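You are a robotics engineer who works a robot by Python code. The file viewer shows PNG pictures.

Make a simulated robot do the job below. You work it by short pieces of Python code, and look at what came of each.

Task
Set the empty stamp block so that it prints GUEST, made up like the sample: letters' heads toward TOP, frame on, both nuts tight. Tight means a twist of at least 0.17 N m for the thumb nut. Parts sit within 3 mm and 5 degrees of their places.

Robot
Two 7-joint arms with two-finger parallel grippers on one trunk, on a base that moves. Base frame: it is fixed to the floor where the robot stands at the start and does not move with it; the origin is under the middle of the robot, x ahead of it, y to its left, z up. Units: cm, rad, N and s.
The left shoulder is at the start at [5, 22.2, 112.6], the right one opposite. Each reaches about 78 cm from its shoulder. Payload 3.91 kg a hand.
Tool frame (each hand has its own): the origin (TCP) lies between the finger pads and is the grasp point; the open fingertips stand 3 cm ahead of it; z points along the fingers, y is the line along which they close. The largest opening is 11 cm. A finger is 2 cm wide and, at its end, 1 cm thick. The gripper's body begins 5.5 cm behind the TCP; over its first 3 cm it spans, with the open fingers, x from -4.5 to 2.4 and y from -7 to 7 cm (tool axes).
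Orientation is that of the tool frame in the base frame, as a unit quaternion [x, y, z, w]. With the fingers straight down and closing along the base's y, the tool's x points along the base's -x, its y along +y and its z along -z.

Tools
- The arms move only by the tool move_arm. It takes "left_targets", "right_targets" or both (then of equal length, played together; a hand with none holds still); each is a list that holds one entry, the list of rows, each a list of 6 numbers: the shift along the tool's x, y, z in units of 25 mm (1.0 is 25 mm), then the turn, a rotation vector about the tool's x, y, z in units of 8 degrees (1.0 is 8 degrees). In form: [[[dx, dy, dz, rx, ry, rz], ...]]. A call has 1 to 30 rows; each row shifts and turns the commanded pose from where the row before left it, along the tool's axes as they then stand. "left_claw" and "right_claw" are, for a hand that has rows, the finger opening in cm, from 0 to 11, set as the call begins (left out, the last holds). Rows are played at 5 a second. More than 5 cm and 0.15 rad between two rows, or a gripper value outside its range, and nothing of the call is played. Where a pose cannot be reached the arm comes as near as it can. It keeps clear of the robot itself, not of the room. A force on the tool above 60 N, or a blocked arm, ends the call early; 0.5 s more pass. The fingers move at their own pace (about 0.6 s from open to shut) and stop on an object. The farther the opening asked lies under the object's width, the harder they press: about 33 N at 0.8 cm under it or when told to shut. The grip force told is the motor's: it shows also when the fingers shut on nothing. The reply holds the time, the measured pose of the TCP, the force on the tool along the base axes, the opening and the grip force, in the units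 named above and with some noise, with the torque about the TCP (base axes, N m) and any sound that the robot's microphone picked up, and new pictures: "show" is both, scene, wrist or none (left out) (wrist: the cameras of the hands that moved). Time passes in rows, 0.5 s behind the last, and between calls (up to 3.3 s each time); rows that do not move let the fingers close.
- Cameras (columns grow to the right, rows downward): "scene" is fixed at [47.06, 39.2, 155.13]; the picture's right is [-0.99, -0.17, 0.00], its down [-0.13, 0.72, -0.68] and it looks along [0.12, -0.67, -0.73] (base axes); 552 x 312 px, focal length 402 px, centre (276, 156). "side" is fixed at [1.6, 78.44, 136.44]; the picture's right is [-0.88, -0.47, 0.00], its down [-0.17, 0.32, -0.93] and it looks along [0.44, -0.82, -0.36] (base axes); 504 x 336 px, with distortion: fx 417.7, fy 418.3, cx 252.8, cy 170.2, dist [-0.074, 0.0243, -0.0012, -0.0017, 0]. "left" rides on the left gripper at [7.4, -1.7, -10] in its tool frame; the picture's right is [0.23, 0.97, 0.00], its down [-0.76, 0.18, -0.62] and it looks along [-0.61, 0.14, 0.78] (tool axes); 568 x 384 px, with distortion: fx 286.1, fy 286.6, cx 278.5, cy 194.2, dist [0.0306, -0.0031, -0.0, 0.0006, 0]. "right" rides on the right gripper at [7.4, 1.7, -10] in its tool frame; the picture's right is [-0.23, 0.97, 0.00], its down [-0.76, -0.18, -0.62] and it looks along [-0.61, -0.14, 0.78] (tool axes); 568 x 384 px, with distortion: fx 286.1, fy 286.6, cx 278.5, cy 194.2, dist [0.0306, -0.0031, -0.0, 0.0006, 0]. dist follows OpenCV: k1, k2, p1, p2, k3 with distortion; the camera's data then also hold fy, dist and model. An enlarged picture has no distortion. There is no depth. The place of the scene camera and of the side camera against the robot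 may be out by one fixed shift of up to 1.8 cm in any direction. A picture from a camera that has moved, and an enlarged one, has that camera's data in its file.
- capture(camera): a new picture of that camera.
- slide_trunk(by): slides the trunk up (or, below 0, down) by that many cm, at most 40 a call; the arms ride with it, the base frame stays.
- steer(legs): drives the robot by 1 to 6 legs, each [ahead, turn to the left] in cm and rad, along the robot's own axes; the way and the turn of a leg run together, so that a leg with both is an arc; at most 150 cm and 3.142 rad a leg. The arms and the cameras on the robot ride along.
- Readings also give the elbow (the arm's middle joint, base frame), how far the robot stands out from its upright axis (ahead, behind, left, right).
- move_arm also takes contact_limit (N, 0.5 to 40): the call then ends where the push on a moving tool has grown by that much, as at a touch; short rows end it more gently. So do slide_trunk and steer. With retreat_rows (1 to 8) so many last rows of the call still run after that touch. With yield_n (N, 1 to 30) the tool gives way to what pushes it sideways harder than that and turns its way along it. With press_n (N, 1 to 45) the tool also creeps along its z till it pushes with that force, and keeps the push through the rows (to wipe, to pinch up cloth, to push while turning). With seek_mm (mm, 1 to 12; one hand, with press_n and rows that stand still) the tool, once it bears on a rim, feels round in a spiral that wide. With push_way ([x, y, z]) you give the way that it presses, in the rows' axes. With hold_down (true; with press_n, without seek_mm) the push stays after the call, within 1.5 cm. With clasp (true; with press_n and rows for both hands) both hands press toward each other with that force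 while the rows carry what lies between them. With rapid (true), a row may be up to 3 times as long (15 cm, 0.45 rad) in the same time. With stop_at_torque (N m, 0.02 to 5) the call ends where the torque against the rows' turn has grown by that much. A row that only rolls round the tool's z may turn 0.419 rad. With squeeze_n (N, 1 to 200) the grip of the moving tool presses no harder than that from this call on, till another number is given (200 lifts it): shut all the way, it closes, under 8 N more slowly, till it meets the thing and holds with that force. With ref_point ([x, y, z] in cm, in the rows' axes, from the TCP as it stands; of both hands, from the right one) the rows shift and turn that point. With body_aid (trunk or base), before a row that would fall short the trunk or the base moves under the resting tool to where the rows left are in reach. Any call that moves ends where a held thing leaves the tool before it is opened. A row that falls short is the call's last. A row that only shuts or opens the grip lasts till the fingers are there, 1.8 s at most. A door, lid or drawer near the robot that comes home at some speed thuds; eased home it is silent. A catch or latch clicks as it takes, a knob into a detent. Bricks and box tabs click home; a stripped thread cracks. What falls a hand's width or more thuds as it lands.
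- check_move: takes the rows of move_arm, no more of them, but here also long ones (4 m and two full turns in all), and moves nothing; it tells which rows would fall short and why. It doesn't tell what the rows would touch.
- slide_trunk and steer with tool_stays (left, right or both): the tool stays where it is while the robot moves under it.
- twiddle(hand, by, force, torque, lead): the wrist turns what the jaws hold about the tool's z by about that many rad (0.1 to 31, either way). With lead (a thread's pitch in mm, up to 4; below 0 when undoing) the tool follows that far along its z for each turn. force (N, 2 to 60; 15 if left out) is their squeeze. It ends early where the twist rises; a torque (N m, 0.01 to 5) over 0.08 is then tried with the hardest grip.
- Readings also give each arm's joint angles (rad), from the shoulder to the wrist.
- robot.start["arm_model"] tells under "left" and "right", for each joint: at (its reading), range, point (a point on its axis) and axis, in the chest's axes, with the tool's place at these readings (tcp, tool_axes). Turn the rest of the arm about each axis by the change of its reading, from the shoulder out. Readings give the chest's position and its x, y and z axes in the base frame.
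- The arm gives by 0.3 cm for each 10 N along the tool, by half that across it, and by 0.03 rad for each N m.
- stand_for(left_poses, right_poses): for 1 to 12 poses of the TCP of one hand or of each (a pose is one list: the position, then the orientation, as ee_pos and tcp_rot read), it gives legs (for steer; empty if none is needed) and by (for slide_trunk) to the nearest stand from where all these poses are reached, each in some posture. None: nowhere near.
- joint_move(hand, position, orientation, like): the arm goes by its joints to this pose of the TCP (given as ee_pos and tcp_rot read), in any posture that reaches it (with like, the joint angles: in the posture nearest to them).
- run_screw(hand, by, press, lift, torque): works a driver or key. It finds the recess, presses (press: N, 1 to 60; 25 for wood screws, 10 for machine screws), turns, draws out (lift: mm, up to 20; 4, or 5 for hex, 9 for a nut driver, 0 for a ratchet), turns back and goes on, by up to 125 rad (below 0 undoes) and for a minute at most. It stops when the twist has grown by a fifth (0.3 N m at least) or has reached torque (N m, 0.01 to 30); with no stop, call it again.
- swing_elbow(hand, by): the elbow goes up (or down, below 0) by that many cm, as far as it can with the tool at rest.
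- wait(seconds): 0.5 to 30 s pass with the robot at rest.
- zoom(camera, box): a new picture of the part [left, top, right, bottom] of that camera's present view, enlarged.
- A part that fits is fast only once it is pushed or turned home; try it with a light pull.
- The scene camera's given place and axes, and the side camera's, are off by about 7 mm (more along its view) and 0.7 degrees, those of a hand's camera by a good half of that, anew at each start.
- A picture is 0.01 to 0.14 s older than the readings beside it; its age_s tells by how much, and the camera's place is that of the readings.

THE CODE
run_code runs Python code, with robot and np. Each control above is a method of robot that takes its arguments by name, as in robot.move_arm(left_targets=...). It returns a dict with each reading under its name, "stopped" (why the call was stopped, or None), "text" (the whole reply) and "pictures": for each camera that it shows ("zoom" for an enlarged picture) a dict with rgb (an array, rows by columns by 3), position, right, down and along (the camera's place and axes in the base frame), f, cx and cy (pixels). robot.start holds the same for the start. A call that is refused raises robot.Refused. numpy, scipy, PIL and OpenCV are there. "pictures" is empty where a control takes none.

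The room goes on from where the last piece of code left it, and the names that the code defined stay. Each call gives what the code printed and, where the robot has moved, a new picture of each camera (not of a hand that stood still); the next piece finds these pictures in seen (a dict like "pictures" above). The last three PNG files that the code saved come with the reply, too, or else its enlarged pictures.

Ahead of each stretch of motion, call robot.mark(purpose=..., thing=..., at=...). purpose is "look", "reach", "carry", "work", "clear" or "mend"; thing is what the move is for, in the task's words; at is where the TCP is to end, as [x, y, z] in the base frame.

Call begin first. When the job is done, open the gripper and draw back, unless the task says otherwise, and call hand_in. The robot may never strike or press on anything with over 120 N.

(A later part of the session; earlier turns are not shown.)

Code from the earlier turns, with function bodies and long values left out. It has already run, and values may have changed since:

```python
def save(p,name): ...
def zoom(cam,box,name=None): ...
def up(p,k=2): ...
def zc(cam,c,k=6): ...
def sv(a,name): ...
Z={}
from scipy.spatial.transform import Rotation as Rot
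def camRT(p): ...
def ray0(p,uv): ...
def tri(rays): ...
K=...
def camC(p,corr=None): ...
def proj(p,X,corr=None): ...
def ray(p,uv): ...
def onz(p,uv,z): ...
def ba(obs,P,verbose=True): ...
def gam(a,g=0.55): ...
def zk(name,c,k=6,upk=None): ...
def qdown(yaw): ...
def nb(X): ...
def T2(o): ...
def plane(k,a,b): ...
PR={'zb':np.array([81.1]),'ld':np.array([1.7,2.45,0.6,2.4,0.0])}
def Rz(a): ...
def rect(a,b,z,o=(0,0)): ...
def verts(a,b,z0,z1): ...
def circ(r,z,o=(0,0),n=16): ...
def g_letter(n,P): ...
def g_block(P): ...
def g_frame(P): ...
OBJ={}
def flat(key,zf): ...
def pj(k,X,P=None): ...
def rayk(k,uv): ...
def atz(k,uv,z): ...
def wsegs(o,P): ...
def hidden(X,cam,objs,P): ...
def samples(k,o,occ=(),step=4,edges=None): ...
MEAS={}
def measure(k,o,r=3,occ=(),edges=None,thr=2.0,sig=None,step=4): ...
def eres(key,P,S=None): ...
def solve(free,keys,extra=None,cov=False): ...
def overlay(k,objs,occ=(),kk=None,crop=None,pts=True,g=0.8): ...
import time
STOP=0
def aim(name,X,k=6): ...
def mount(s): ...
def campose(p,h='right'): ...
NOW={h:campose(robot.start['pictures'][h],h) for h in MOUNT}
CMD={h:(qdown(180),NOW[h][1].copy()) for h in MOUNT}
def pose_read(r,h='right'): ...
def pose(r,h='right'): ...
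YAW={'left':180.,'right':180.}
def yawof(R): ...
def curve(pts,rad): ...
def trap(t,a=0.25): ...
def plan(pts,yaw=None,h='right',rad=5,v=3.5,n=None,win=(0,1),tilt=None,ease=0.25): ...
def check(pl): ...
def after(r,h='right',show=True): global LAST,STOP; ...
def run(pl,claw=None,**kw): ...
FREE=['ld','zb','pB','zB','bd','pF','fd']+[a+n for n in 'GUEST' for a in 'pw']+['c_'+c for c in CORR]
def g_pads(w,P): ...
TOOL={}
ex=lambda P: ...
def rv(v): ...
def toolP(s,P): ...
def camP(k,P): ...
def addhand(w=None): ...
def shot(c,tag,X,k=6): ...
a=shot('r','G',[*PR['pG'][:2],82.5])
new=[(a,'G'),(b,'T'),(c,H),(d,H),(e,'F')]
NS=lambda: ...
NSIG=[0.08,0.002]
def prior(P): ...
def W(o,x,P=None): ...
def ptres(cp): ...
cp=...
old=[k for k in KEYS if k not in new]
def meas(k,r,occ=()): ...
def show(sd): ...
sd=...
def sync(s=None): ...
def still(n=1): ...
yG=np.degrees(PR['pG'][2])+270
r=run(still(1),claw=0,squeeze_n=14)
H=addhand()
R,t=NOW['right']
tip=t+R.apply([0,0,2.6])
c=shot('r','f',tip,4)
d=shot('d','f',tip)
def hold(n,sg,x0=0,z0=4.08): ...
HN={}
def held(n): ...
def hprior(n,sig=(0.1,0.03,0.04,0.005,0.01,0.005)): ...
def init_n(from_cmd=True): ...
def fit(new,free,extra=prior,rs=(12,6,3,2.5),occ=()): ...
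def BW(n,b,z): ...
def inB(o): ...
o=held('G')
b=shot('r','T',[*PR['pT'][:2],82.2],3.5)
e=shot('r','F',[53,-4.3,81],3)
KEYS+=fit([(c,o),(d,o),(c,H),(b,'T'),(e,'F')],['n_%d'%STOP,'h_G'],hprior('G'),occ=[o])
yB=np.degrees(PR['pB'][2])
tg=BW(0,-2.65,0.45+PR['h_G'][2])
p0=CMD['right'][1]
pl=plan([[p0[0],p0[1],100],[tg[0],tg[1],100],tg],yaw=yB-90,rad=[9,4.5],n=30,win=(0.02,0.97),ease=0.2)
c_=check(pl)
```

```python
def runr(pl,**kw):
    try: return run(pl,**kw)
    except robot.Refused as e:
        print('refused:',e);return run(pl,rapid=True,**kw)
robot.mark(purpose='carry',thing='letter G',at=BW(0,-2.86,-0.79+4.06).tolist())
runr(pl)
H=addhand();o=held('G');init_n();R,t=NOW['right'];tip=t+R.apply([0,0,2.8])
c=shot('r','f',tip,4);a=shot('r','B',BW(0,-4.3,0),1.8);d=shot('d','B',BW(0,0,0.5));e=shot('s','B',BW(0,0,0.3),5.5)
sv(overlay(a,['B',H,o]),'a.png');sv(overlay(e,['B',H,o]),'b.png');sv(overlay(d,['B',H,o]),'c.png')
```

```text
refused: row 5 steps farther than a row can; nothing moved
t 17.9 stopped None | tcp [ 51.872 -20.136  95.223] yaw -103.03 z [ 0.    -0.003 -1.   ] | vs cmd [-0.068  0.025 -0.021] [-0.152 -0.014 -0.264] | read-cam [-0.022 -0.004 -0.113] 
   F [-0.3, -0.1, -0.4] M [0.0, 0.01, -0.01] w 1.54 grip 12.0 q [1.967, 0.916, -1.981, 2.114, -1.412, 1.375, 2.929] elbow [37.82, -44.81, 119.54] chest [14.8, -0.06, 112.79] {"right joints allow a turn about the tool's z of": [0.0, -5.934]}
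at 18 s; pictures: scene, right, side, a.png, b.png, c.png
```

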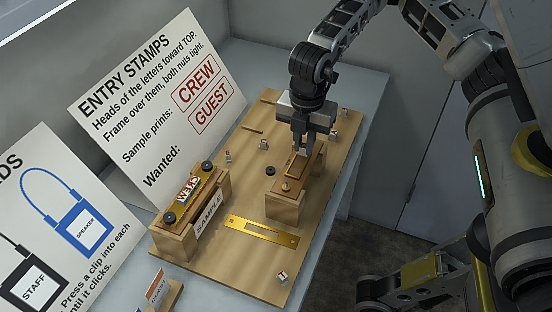

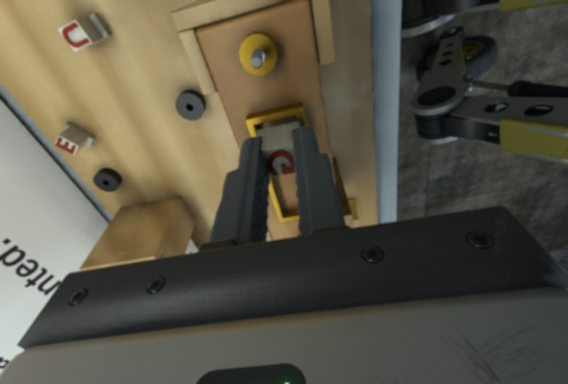

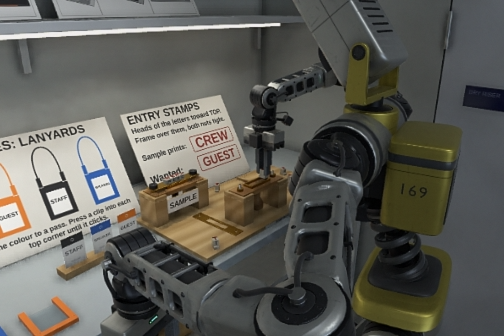

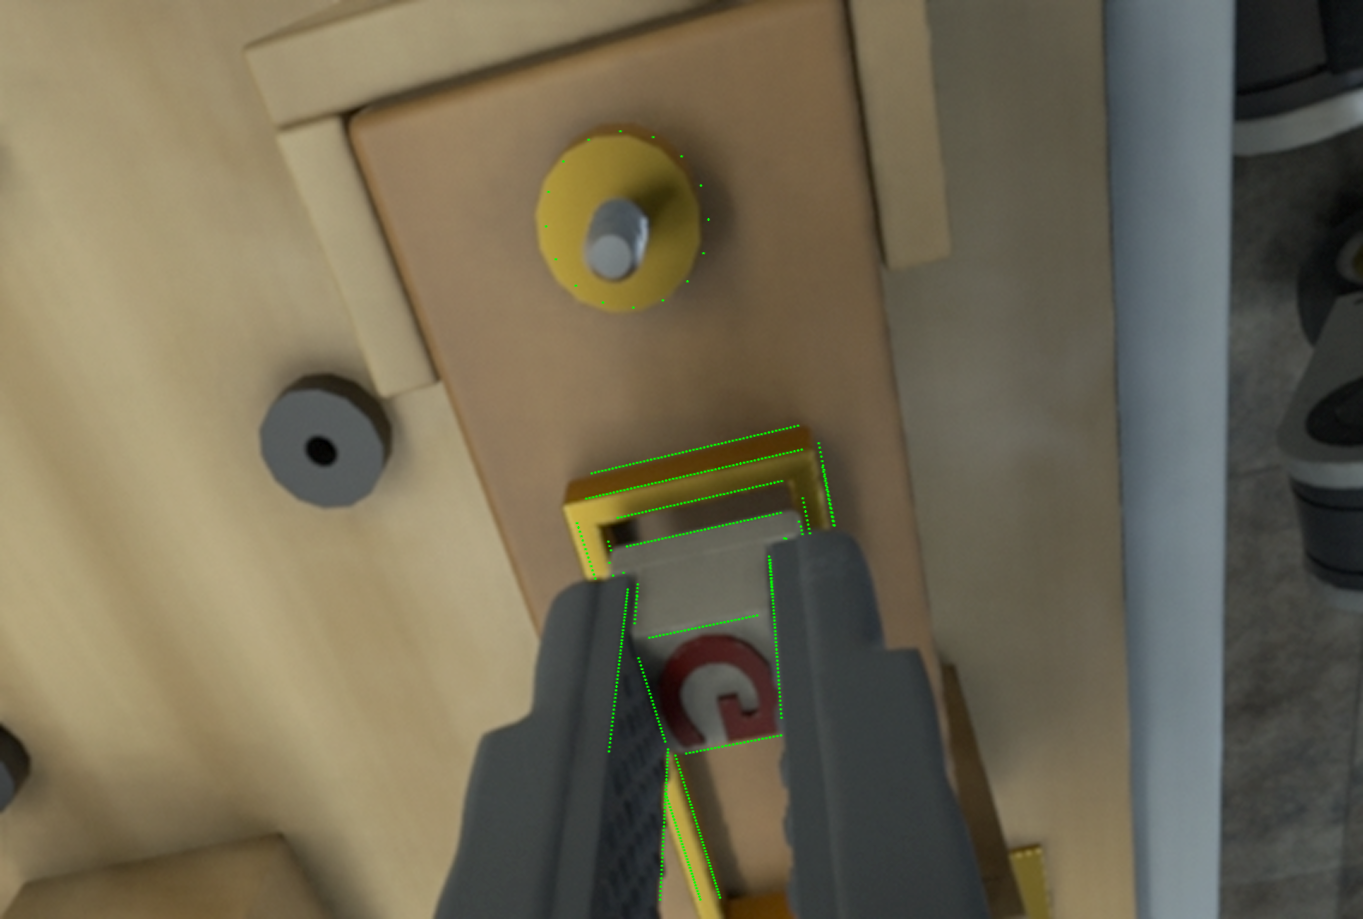

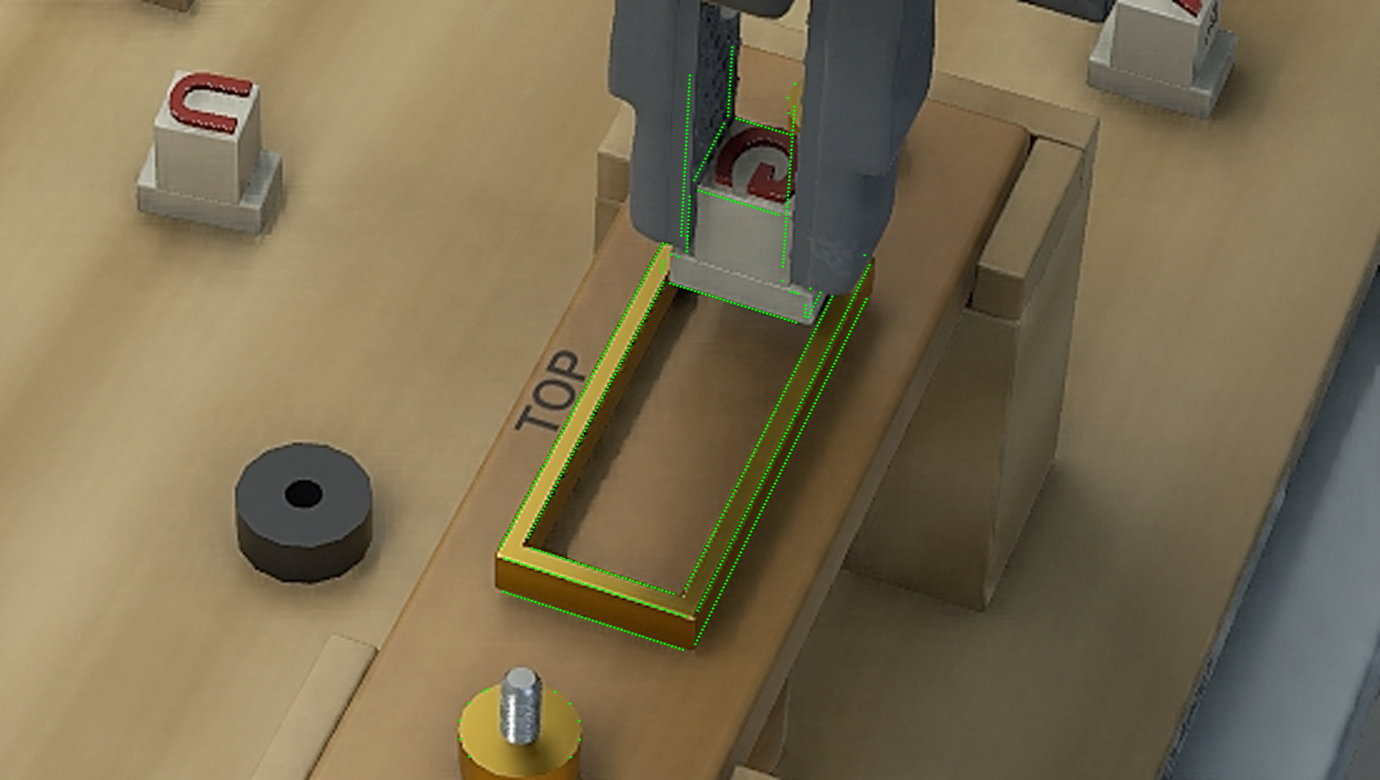

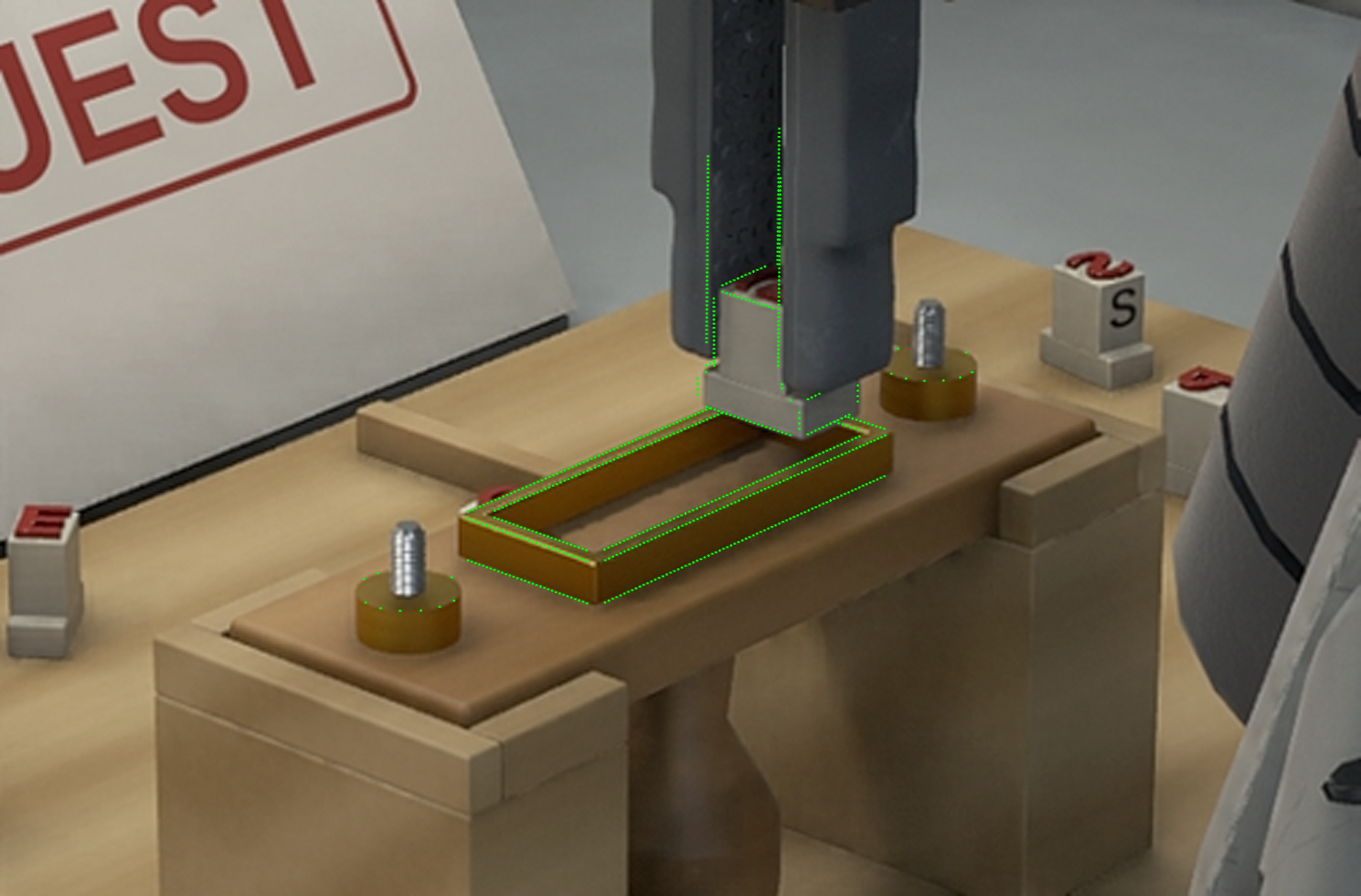

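```python
u=shot('r','U',[*PR['pU'][:2],82.2],5);ee=shot('r','E',[*PR['pE'][:2],82.2],5)
HS=(0.1,0.03,0.04,0.003,0.002,0.003)
new=fit([(a,'B'),(c,o),(d,o),(e,o),(c,H),(d,'B'),(e,'B'),(u,'U'),(ee,'E')],['n_%d'%STOP,'h_G'],hprior('G',HS),occ=[o,'B'],rs=(7,4,3,2.5));KEYS+=new
print(inB(o))
t0=time.time();sd=solve(FREE+NS()+['pad','h_G'],KEYS,hprior('G',HS));show(sd);print(time.time()-t0,inB(o))
sv(overlay(a,['B',H,o]),'a.png');sv(overlay(e,['B',H,o]),'b.png');sv(overlay(c,['B',H,o]),'c.png')
```

```text
n_6 [-0.021 -0.008 -0.017 -0.15   0.042 -0.122] +- [0.006 0.01  0.016 0.001 0.    0.   ]
h_G [ 0.023  0.021  4.015  0.131 -0.133  0.041] +- [0.008 0.005 0.015 0.002 0.002 0.002]
{('r6_B', 'B'): (96, 0.21), ('r6_f', 'G@6'): (87, 0.3), ('d6_B', 'G@6'): (59, 0.41), ('s6_B', 'G@6'): (70, 0.2), ('r6_f', 'H6'): (5, 0.04), ('d6_B', 'B'): (283, 0.21), ('s6_B', 'B'): (355, 0.5), ('r6_U', 'U'): (86, 0.89), ('r6_E', 'E'): (114, 0.64)}
(array([-0.108, -2.697,  0.43 ]), array([-0.169, -0.17 , -0.427]))
ld [ 1.594  2.388  0.684  2.343 -0.021] +- [0.003 0.004 0.004 0.004 0.003]
zb [81.168] +- [0.049]
pB [ 52.554 -17.581  -0.223] +- [0.037 0.037 0.001]
zB [90.764] +- [0.043]
bd [1.595 4.025 1.283 3.685 0.797 7.012 0.901 0.023] +- [0.002 0.005 0.002 0.005 0.004 0.01  0.003 0.005]
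pF [58.382 -5.409 -1.763] +- [0.039 0.037 0.001]
fd [1.576 8.193 0.876 3.754 0.259 7.022 0.393] +- [0.002 0.011 0.002 0.006 0.002 0.01  0.003]
pG [60.396  3.499 -2.397] +- [0.042 0.04  0.002]
wG [1.621] +- [0.004]
pU [ 62.832 -29.631   3.06 ] +- [0.045 0.046 0.002]
wU [1.469] +- [0.005]
pE [ 70.559 -24.161   1.972] +- [0.048 0.046 0.004]
wE [1.162] +- [0.007]
pS [ 58.101 -47.716  -0.407] +- [0.053 0.064 0.004]
wS [1.298] +- [0.008]
pT [52.189  4.731 -0.702] +- [0.04  0.04  0.002]
wT [1.392] +- [0.003]
c_scene [ 0.12   0.254  0.008 -0.327 -0.415 -0.147] +- [0.07  0.051 0.094 0.    0.001 0.001]
c_side [ 0.211  0.376 -0.437  0.195 -0.479 -0.356] +- [0.112 0.051 0.141 0.    0.001 0.   ]
c_right [-0.032  0.203 -0.331 -0.267 -0.339 -0.111] +- [0.014 0.014 0.015 0.001 0.001 0.   ]
c_left [-0.02  -0.378 -0.115 -0.191  0.407  0.45 ] +- [0.047 0.045 0.054 0.    0.001 0.001]
n_0 [ 0.061 -0.039  0.139 -0.036  0.047 -0.12 ] +- [0.044 0.042 0.041 0.001 0.001 0.001]
n_2 [-0.011 -0.061  0.052  0.002 -0.104  0.076] +- [0.038 0.038 0.04  0.001 0.001 0.001]
n_3 [ 0.025  0.115 -0.064  0.012 -0.059 -0.04 ] +- [0.04  0.043 0.039 0.001 0.001 0.001]
n_5 [-0.033  0.014 -0.11  -0.023 -0.138  0.033] +- [0.04  0.043 0.04  0.001 0.001 0.001]
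n_6 [-0.003 -0.021  0.001 -0.134 -0.027 -0.112] +- [0.037 0.042 0.037 0.001 0.001 0.001]
pad [0.97  2.994 0.066] +- [0.003 0.01  0.004]
h_G [ 0.014  0.016  4.029  0.191 -0.058  0.002] +- [0.011 0.005 0.022 0.002 0.002 0.002]
9.912440299987793 (array([-0.107, -2.698,  0.431]), array([-0.212, -0.294, -0.376]))
at 18 s; pictures: a.png, b.png, c.png
```

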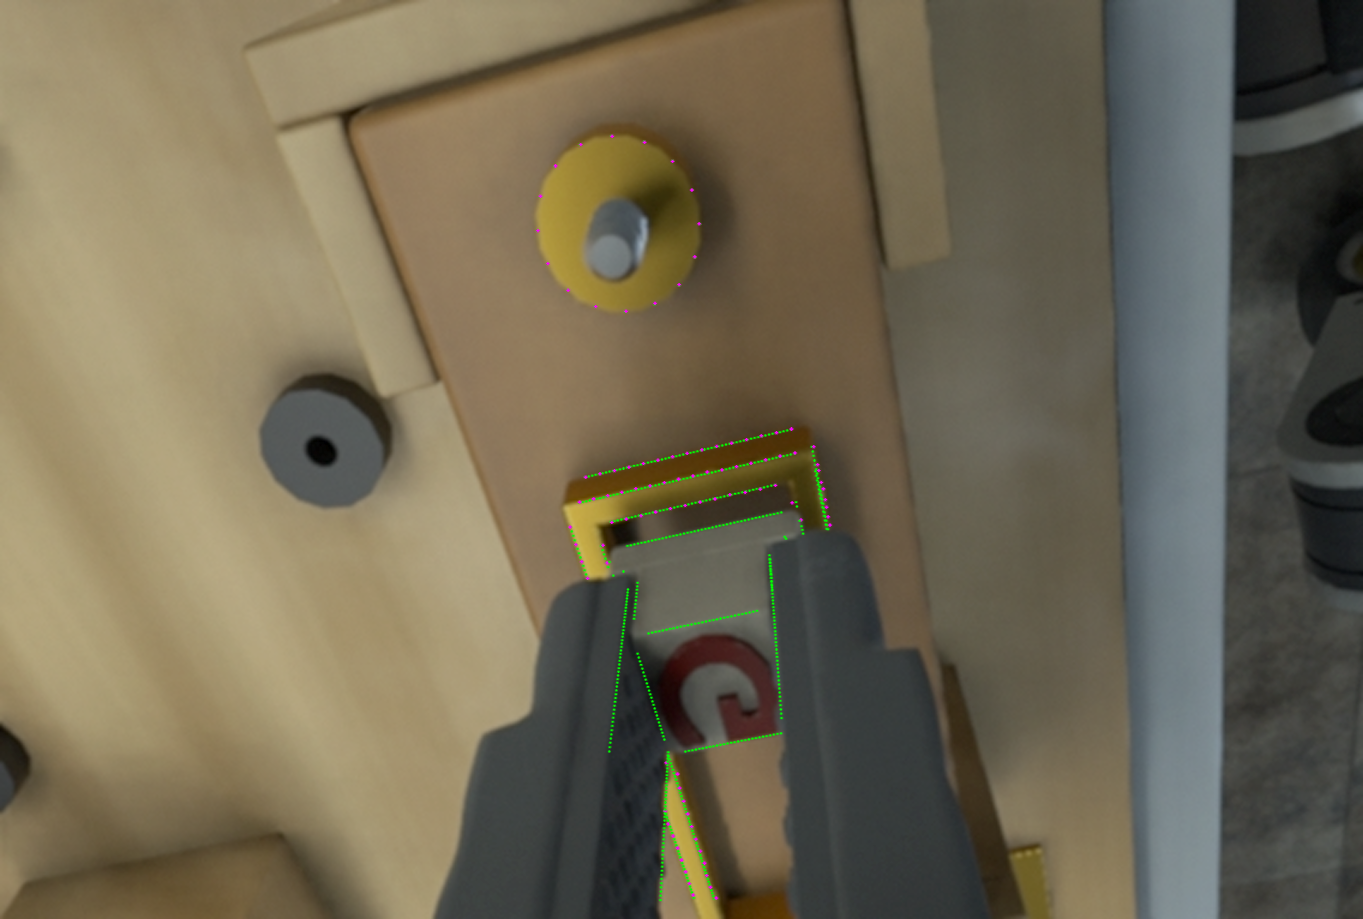

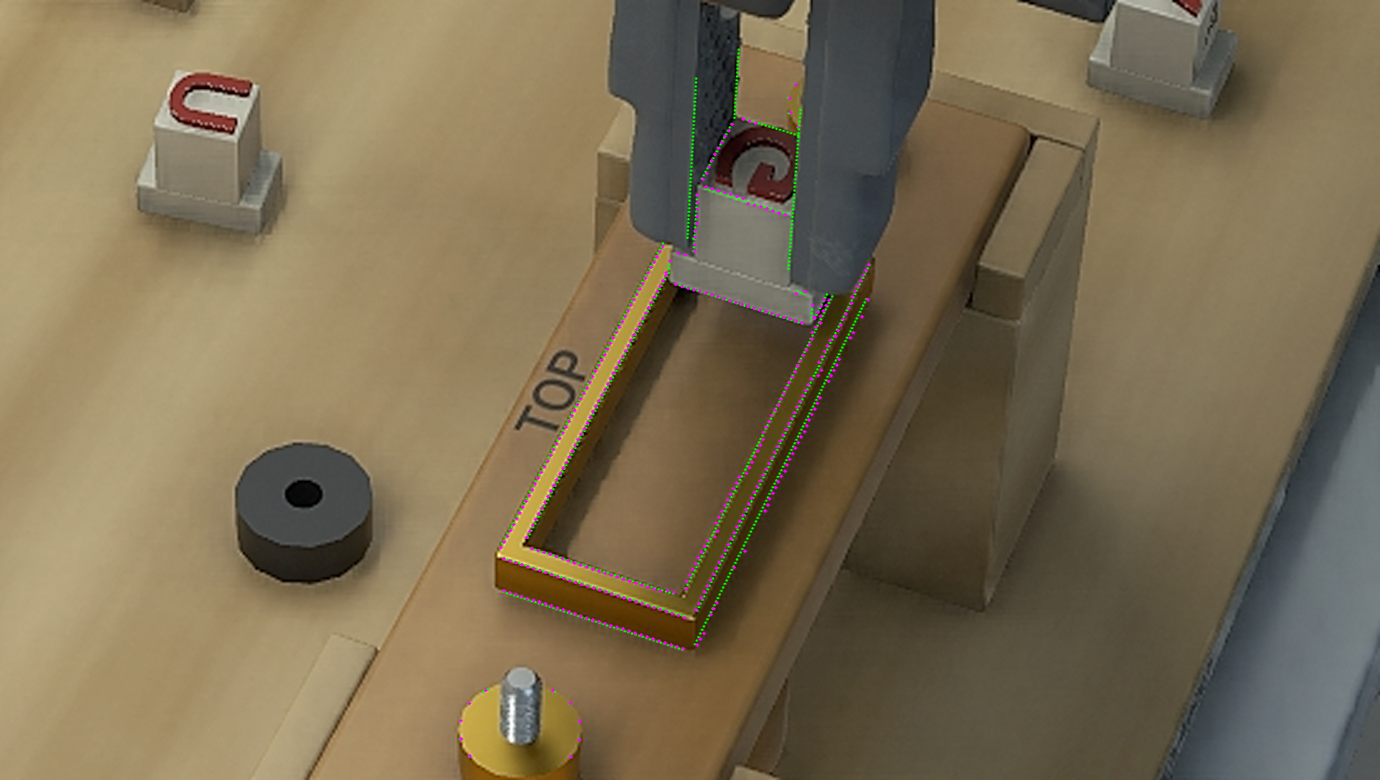

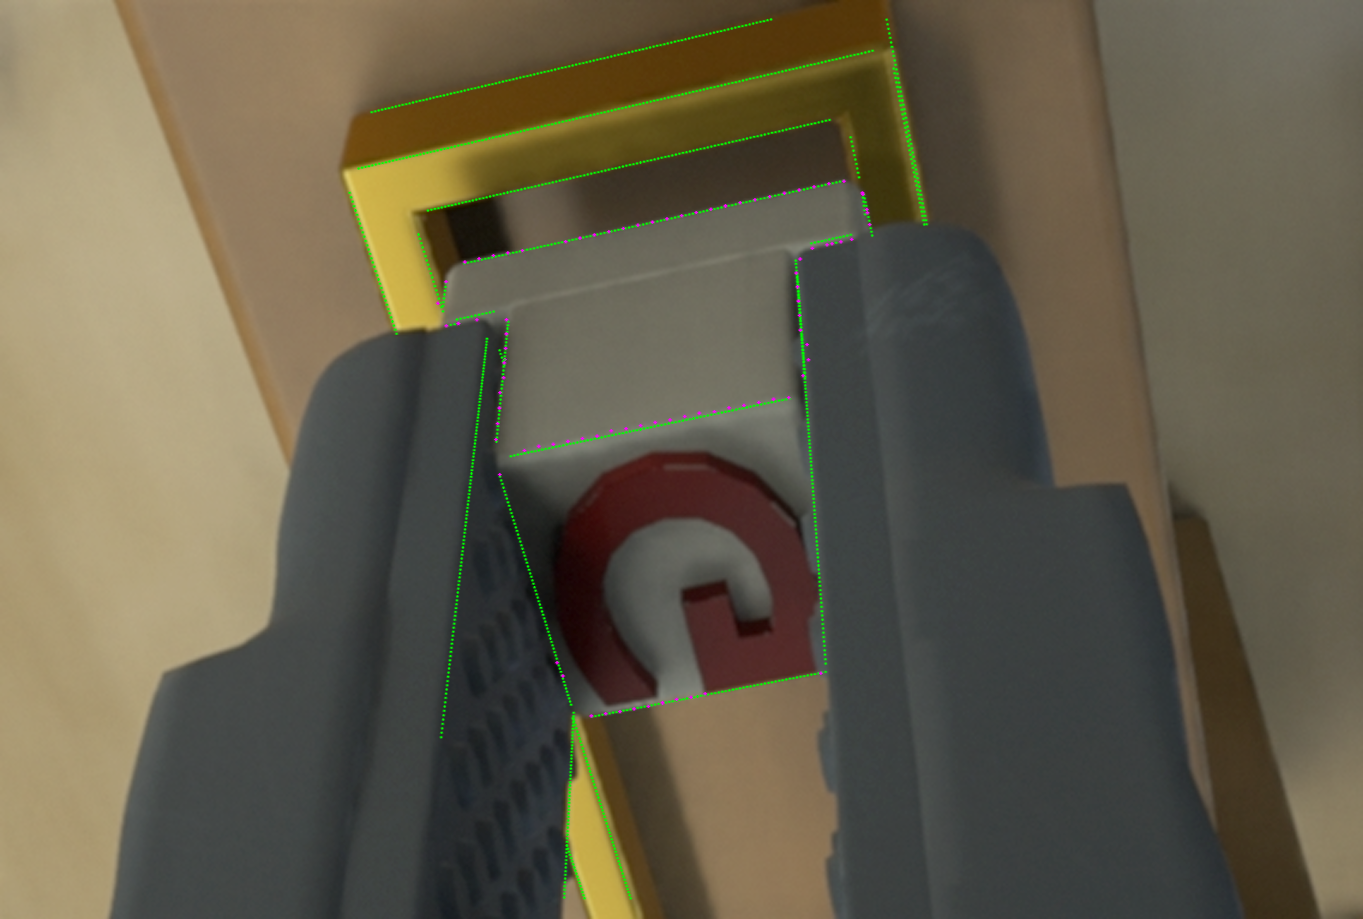

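```python
def dB(v): return Rz(PR['pB'][2])@np.array(v,float)
sync();p0=CMD['right'][1];q,ang=inB(o)
pl=plan([p0+dB([-q[0],0,-0.2]),p0+dB([-q[0],0,-0.8]),p0+dB([-q[0],-2.83-q[1],-0.75-q[2]])],yaw=YAW['right']-ang[2],rad=0.1,n=6)
r=run(pl,contact_limit=4)
def look_held(n,placed=(),hs=None,pics=True,blk=True):
    global H,o,a,c,d,e
    H=addhand();o=held(n);R,t=NOW['right'];tip=t+R.apply([0,0,2.8])
    prev=max(s for s in TOOL if s<STOP)
    if np.linalg.norm(TOOL[prev][1]-t)<4: PR['n_%d'%STOP]=PR['n_%d'%prev].copy()
    sg=1 if R.apply([1,0,0])[1]>0 else -1
    c=shot('r','f',tip,4);a=shot('r','B',t+R.apply([1.5,0,4]),1.8);d=shot('d','B',BW(0,0,0.5));e=shot('s','B',BW(0,0,0.3),5.5)
    ks=[(a,'B'),(c,'B'),(c,o),(d,o),(e,o)]+[(a,x) for x in placed]
    new=fit(ks,['n_%d'%STOP,'h_'+n],hprior(n,hs or HS),occ=[o,'B']+list(placed),rs=(9,5,3,2.5))
    print('in block',inB(o))
    if pics:
        L=['B',H,o]+list(placed);sv(overlay(a,L),'a.png');sv(overlay(e,L),'b.png');sv(overlay(d,L),'c.png')
    return new
look_held('G');
```

```text
true-cmd [-0.071  0.004 -0.02 ] yaw -0.38 tilt [-0.286 -0.039  0.   ]
t 19.8 stopped stopped in row 6 (right hand): the force on the tool changed by as much as was asked; the commanded pose now lies on the row's line, as far along as the tool got | tcp [ 51.789 -20.238  94.157] yaw -103.02 z [-0.002 -0.004 -1.   ] | vs cmd [-0.155  0.072  0.115] [-0.224  0.107 -0.249] | read-cam [ 0.051 -0.052 -0.027] 
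   F [0.2, 0.6, 0.1] M [0.02, -0.03, 0.0] w 1.54 grip 12.6 q [1.943, 0.92, -1.995, 2.117, -1.442, 1.356, 2.93] elbow [38.07, -44.87, 118.92] chest [14.8, -0.05, 112.79] {"right joints allow a turn about the tool's z of": [0.0, -5.934], 'stopped in row 6 (right hand)': "the force on the tool changed by as much as was asked; the commanded pose now lies on the row's line, as far along as the tool got"}
n_7 [ 0.081 -0.074 -0.053 -0.005 -0.05   0.075] +- [0.009 0.011 0.024 0.002 0.002 0.001]
h_G [ 0.014  0.022  4.058  0.047 -0.046 -0.058] +- [0.013 0.007 0.022 0.003 0.002 0.003]
{('r7_B', 'B'): (80, 0.42), ('r7_f', 'B'): (123, 0.23), ('r7_f', 'G@7'): (55, 0.43), ('d7_B', 'G@7'): (35, 0.17), ('s7_B', 'G@7'): (64, 0.53)}
in block (array([-0.085, -2.845, -0.718]), array([-0.189, -0.043, -0.115]))
at 20 s; pictures: scene, right, side, a.png, b.png, c.png
```

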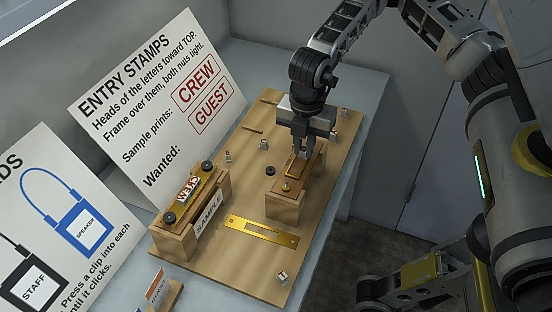

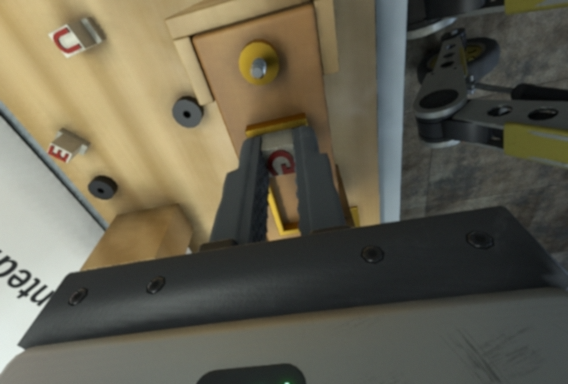

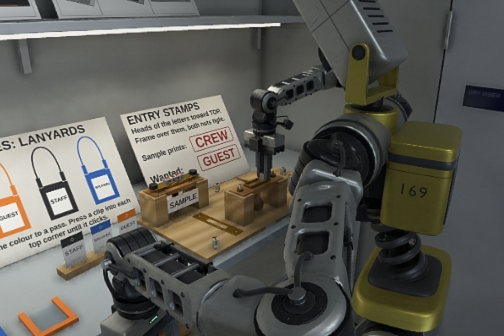

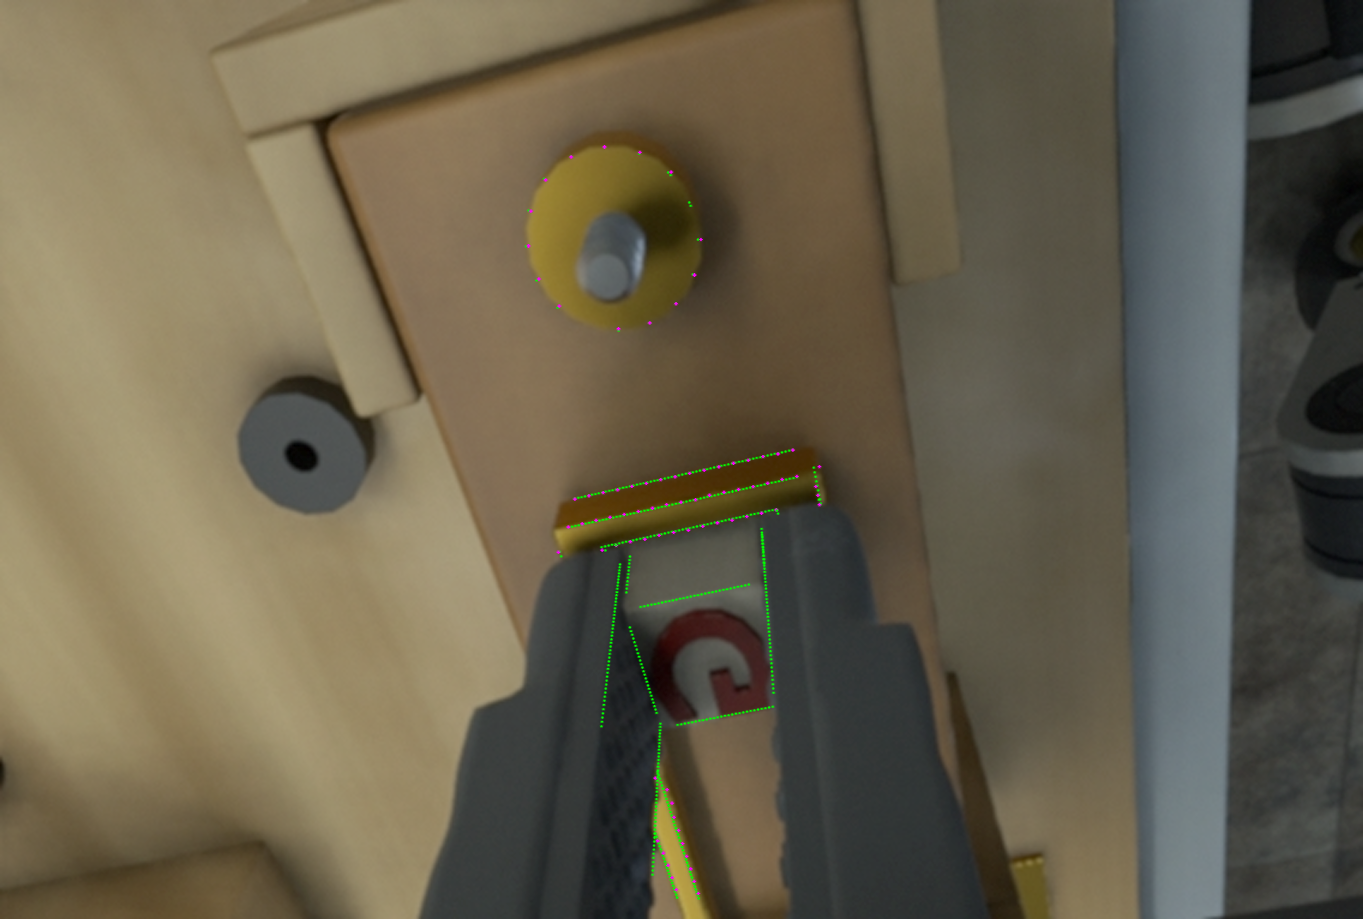

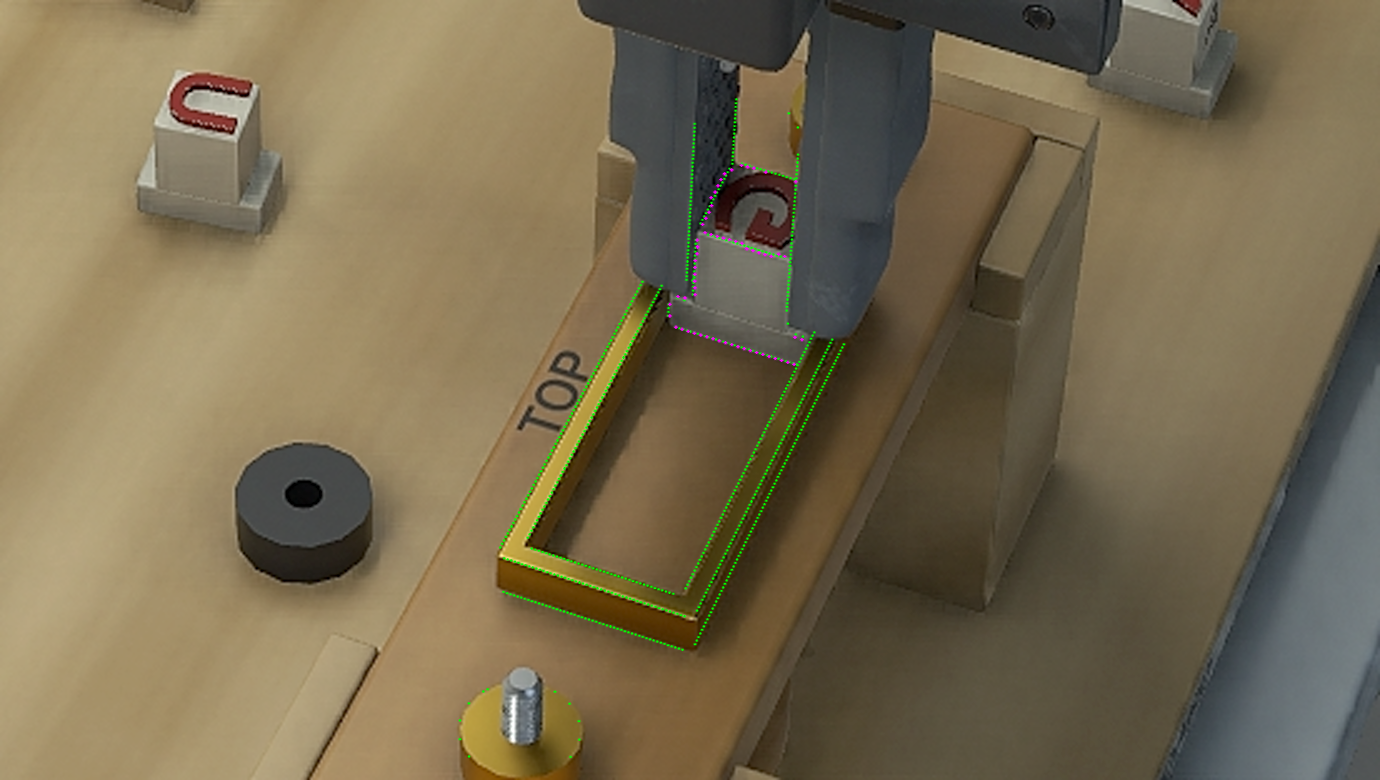

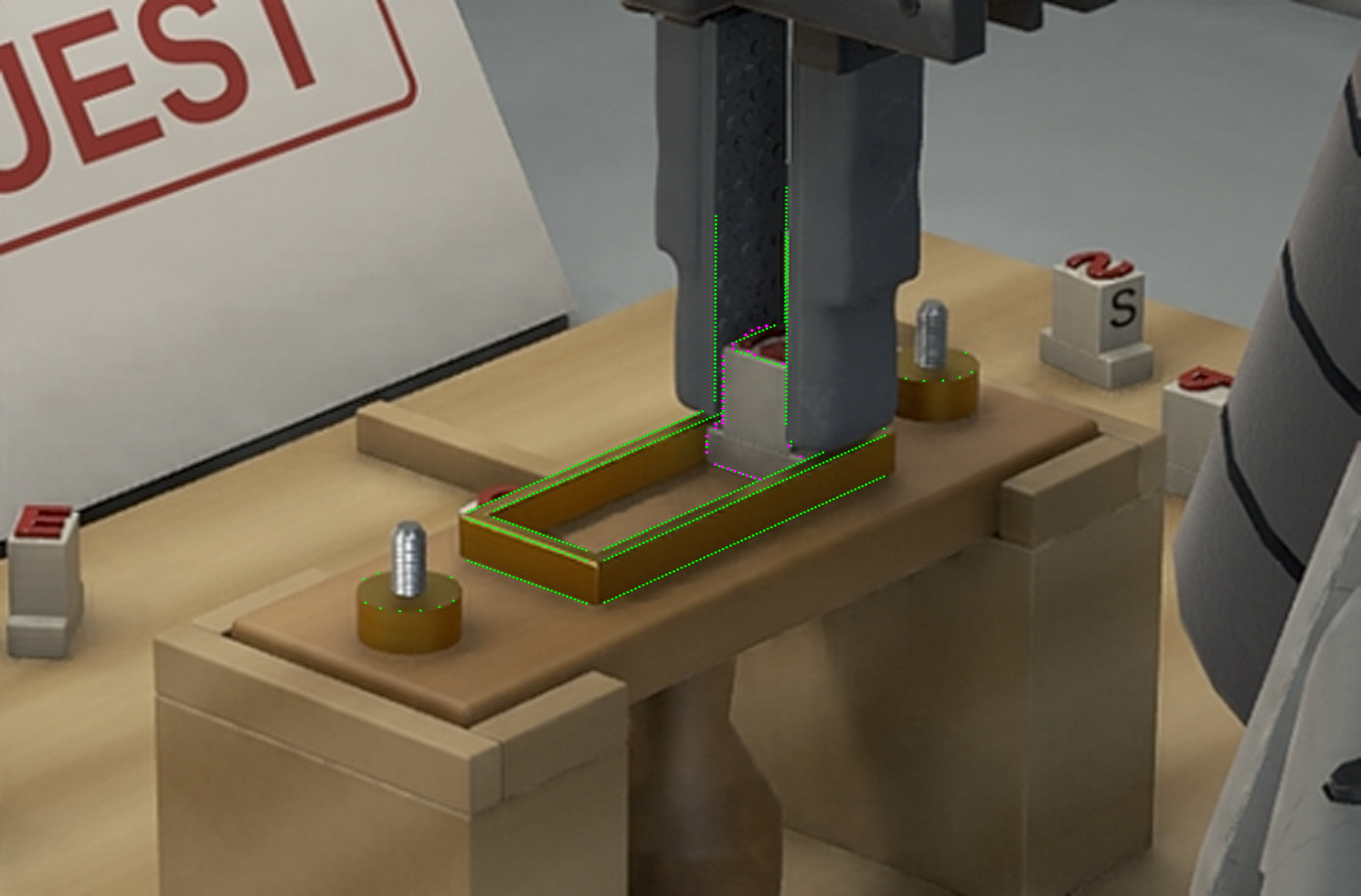

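```python
PR['pB0']=PR['pB'].copy();OBJ['B0']=(g_block,flat('pB0',lambda P:P['zB'][0]))
for i,k in enumerate(KEYS):
    if k[1]=='B': MEAS[(k[0],'B0')]=MEAS[k];KEYS[i]=(k[0],'B0')
FREE[FREE.index('pB')]='pB0'
PR['zf']=np.array([-0.76])
def placed(n,q):
    PR['q'+n]=np.array([q[0],q[1],0.])
    def ps(P,n=n):
        R,t=OBJ['B'][1](P);q=P['q'+n];return R@Rz(q[2]),t+R@np.array([q[0],q[1],P['zf'][0]])
    OBJ[n+'p']=(OBJ[n][0],ps)
placed('G',inB(o)[0])
def grasp_pose(n,sg,x0,near):
    y=np.degrees(PR['p'+n][2])+90*sg;y+=360*round((near-y)/360)
    return np.array([*PR['p'+n][:2],PR['zb'][0]+4.1])-qdown(y).apply([x0,0,0]),y
sync();p0=CMD['right'][1]
robot.mark(purpose='clear',thing='letter G',at=(p0+[0,0,3]).tolist())
run(still(1),claw=3.2)
tg,y=grasp_pose('U',1,-0.35,-95)
pl=plan([p0+[0,0,4.2],[tg[0],tg[1],p0[2]+4.2],tg+[0,0,2.6]],yaw=y,rad=[2.0,6],v=2.6,win=(0.25,0.9));c_=check(pl);print(len(pl['rows']),c_)
robot.mark(purpose='reach',thing='letter U',at=tg.tolist())
run(pl)
def look_free(n,others=(),pics=True):
    global H
    H=addhand();R,t=NOW['right'];tip=t+R.apply([0,0,3.5])
    a=shot('r',n,W(n,[0,0,1.2]),3.5);e=shot('s','f',tip);d=shot('d','f',tip)
    ks=[(a,n)]+[(shot('r',x,W(x,[0,0,1.0]),3),x) for x in others]
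    fit(ks,['n_%d'%STOP],rs=(14,8,4))
    new=fit(ks+[(e,H),(d,H)],['n_%d'%STOP],rs=(3,2.5),occ=[n])
    if pics: sv(np.hstack([overlay(a,[n,H],kk=1.4)[:537],overlay(e,[n,H],kk=1.73)[:537]]),'a.png')
    return new
new=look_free('U');sync()
def look_block(L,pic=True):
    addhand();e=shot('s','B',BW(0,0,0.3),5.5);d=shot('d','B',BW(0,0,0.5))
    fit([(e,'B'),(d,'B')],['pB'],occ=L,rs=(8,5,4))
    if L: fit([(k,x) for k in(e,d) for x in L],['q'+x[0] for x in L],occ=L+['B'],rs=(8,5,4))
    if pic: sv(overlay(e,['B']+L),'b.png');sv(overlay(d,['B']+L),'c.png')
look_block(['Gp'])
```

```text
true-cmd [-0.074 -0.001  0.062] yaw -0.17 tilt [-0.229  0.056 -0.   ]
t 20.5 stopped None | tcp [ 51.789 -20.239  94.157] yaw -103.02 z [-0.002 -0.004 -1.   ] | vs cmd [-0.081  0.073  0.053] [-0.228  0.108 -0.075] | read-cam [ 0.041 -0.051 -0.027] 
   F [0.4, 0.4, -0.2] M [-0.01, -0.04, -0.01] w 3.23 grip 0.0 q [1.943, 0.92, -1.995, 2.117, -1.442, 1.356, 2.93] elbow [38.07, -44.87, 118.92] chest [14.8, -0.06, 112.79] {'left_mean force': [0.2, -0.09, -0.38], 'right_mean force': [0.55, -0.05, 0.14], "right joints allow a turn about the tool's z of": [0.0, -5.934]}
14 every row is in reach
t 23.7 stopped None | tcp [ 62.691 -29.939  87.791] yaw -94.77 z [ 0.003  0.002 -1.   ] | vs cmd [-0.112  0.041 -0.077] [ 0.113 -0.157 -0.069] | read-cam [ 0.099 -0.071 -0.071] 
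   F [-0.5, 0.3, 0.6] M [-0.01, -0.01, -0.01] w 3.23 grip 0.0 q [1.749, 0.904, -2.023, 1.58, -1.459, 1.257, 2.283] elbow [39.07, -44.49, 115.45] chest [14.8, -0.05, 112.65] {"right joints allow a turn about the tool's z of": [0.698, -5.236]}
n_9 [ 0.114 -0.114  0.029  0.007 -0.033  0.024] +- [0.012 0.021 0.04  0.002 0.002 0.002]
{('r9_U', 'U'): (115, 0.35)}
n_9 [ 0.126 -0.083 -0.038 -0.004 -0.012  0.025] +- [0.01  0.013 0.015 0.002 0.002 0.002]
{('r9_U', 'U'): (115, 0.4), ('s9_f', 'H9'): (12, 0.08), ('d9_f', 'H9'): (7, 0.17)}
Traceback (most recent call last):
  File "code25", line 32, in <module>
    new=look_free('U');sync()
  File "code25", line 30, in look_free
    if pics: sv(np.hstack([overlay(a,[n,H],kk=1.4)[:537],overlay(e,[n,H],kk=1.73)[:537]]),'a.png')
                ~~~~~~~~~^^^^^^^^^^^^^^^^^^^^^^^^^^^^^^^^^^^^^^^^^^^^^^^^^^^^^^^^^^^^^^^^
ValueError: all the input array dimensions except for the concatenation axis must match exactly, but along dimension 0, the array at index 0 has size 536 and the array at index 1 has size 537
at 24 s; pictures: scene, right, side, 103_zoom.png, 104_zoom.png, 105_zoom.png
```

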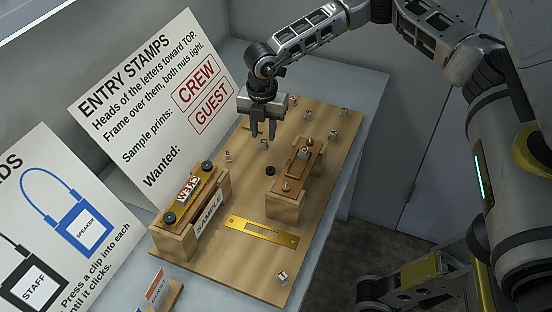

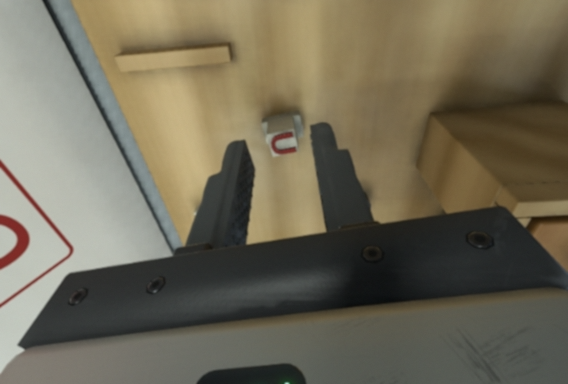

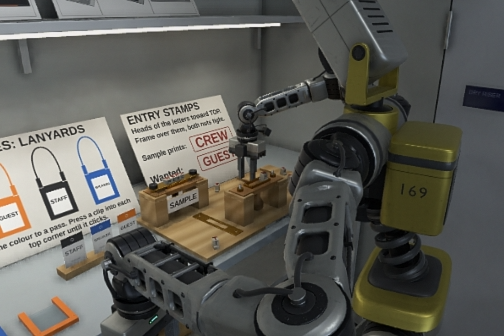

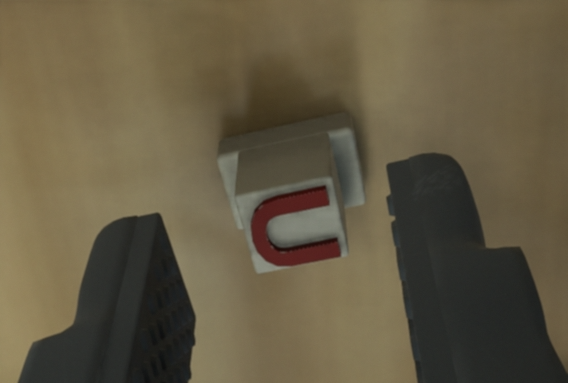

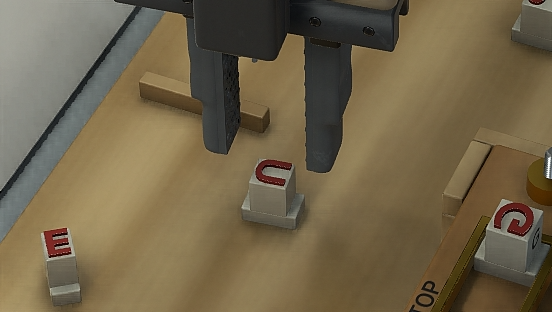

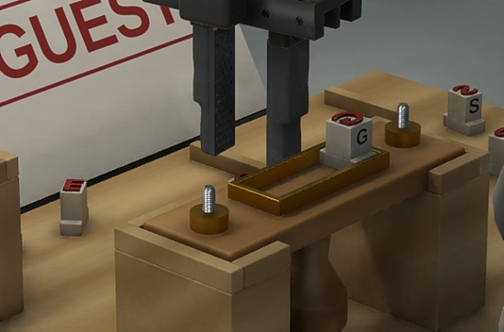

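```python
def look_free(n,others=(),pics=True):
    global H
    H=addhand();init_n();R,t=NOW['right'];tip=t+R.apply([0,0,3.5])
    a=shot('r',n,W(n,[0,0,1.2]),3.5);e=shot('s','f',tip);d=shot('d','f',tip)
    ks=[(a,n)]+[(shot('r',x,W(x,[0,0,1.0]),3),x) for x in others]
    fit(ks,['n_%d'%STOP],rs=(14,8,4))
    new=fit(ks+[(e,H),(d,H)],['n_%d'%STOP],rs=(3,2.5),occ=[n])
    if pics: sv(np.hstack([overlay(a,[n,H],kk=1.4)[:530],overlay(e,[n,H],kk=1.73)[:530]]),'a.png')
    return new
def look_block(L,pic=True):
    addhand();e=shot('s','B',BW(0,0,0.3),5.5);d=shot('d','B',BW(0,0,0.5))
    fit([(e,'B'),(d,'B')],['pB'],occ=L,rs=(8,5,4))
    if L: fit([(k,x) for k in(e,d) for x in L],['q'+x[0] for x in L]+['zf'],occ=L+['B'],rs=(8,5,4))
    if pic: sv(overlay(e,['B']+L),'b.png');sv(overlay(d,['B']+L),'c.png')
sync();look_block(['Gp']);print(PR['pB0'])
tg,y=grasp_pose('U',1,-0.35,-95)
robot.mark(purpose='reach',thing='letter U',at=tg.tolist())
run(plan([tg],yaw=y,n=4));run(still(1),claw=0,squeeze_n=14)
def look_grip(n,sg,x0):
    global H,o
    H=addhand();init_n();hold(n,sg,x0,4.1);o=held(n);R,t=NOW['right'];tip=t+R.apply([0,0,2.8])
    c=shot('r','f',tip,4);e=shot('s','f',tip)
    fit([(c,o)],['h_'+n],hprior(n,HS),occ=[o],rs=(12,6,3))
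    fit([(c,o),(e,o)],['h_'+n,'n_%d'%STOP],lambda P:np.r_[hprior(n,HS)(P),(W(o,[0,0,0],P)[2]-P['zb'][0])/0.02],occ=[o],rs=(6,3))
    sv(np.hstack([overlay(c,[o,H],kk=1.4)[:530],overlay(e,[o,H],kk=1.73)[:530]]),'a.png')
look_grip('U',1,-0.35)
```

```text
true-cmd [ 0.014 -0.042 -0.115] yaw -0.04 tilt [ 0.109 -0.169 -0.   ]
pB [ 52.53  -17.578  -0.224] +- [0.002 0.003 0.001]
{('s9_B', 'B'): (379, 0.33), ('d9_B', 'B'): (285, 0.23)}
qG [-0.068 -2.816  0.   ] +- [0.005 0.01  0.004]
zf [-0.719] +- [0.011]
{('s9_B', 'Gp'): (114, 0.22), ('d9_B', 'Gp'): (61, 0.25)}
[ 52.554 -17.581  -0.223]
t 24.8 stopped None | tcp [ 62.755 -29.863  85.261] yaw -94.63 z [ 0.003  0.002 -1.   ] | vs cmd [-0.049  0.117 -0.006] [ 0.117 -0.16   0.068] | read-cam [-0.025 -0.107 -0.021] 
   F [0.6, 0.1, 0.6] M [-0.02, -0.01, 0.0] w 3.23 grip 0.1 q [1.695, 0.888, -2.032, 1.559, -1.484, 1.206, 2.285] elbow [39.81, -44.15, 114.09] chest [14.81, -0.04, 112.65] {"right joints allow a turn about the tool's z of": [0.698, -5.236]}
t 26.2 stopped None | tcp [ 62.763 -29.905  85.282] yaw -94.64 z [ 0.003  0.002 -1.   ] | vs cmd [-0.041  0.075  0.014] [ 0.107 -0.197  0.055] | read-cam [-0.023 -0.105 -0.022] 
   F [0.3, 0.3, -0.4] M [-0.02, -0.03, -0.01] w 1.56 grip 12.0 q [1.696, 0.89, -2.032, 1.559, -1.484, 1.206, 2.285] elbow [39.81, -44.15, 114.09] chest [14.8, -0.05, 112.65] {'left_mean force': [-0.05, 0.11, 0.0], 'right_mean force': [0.12, 0.0, -0.19], "right joints allow a turn about the tool's z of": [0.698, -5.236]}
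h_U [-0.382  0.022  4.103  0.048 -0.002 -0.003] +- [0.017 0.01  0.032 0.003 0.002 0.003]
{('r11_f', 'U@11'): (62, 0.17)}
h_U [-0.38   0.022  4.102  0.041  0.067  0.03 ] +- [0.016 0.009 0.029 0.003 0.002 0.003]
n_11 [ 0.056 -0.124 -0.008 -0.112  0.01  -0.022] +- [0.012 0.026 0.034 0.002 0.002 0.002]
{('r11_f', 'U@11'): (62, 0.21), ('s11_f', 'U@11'): (78, 0.3)}
at 26 s; pictures: scene, right, side, b.png, c.png, a.png
```

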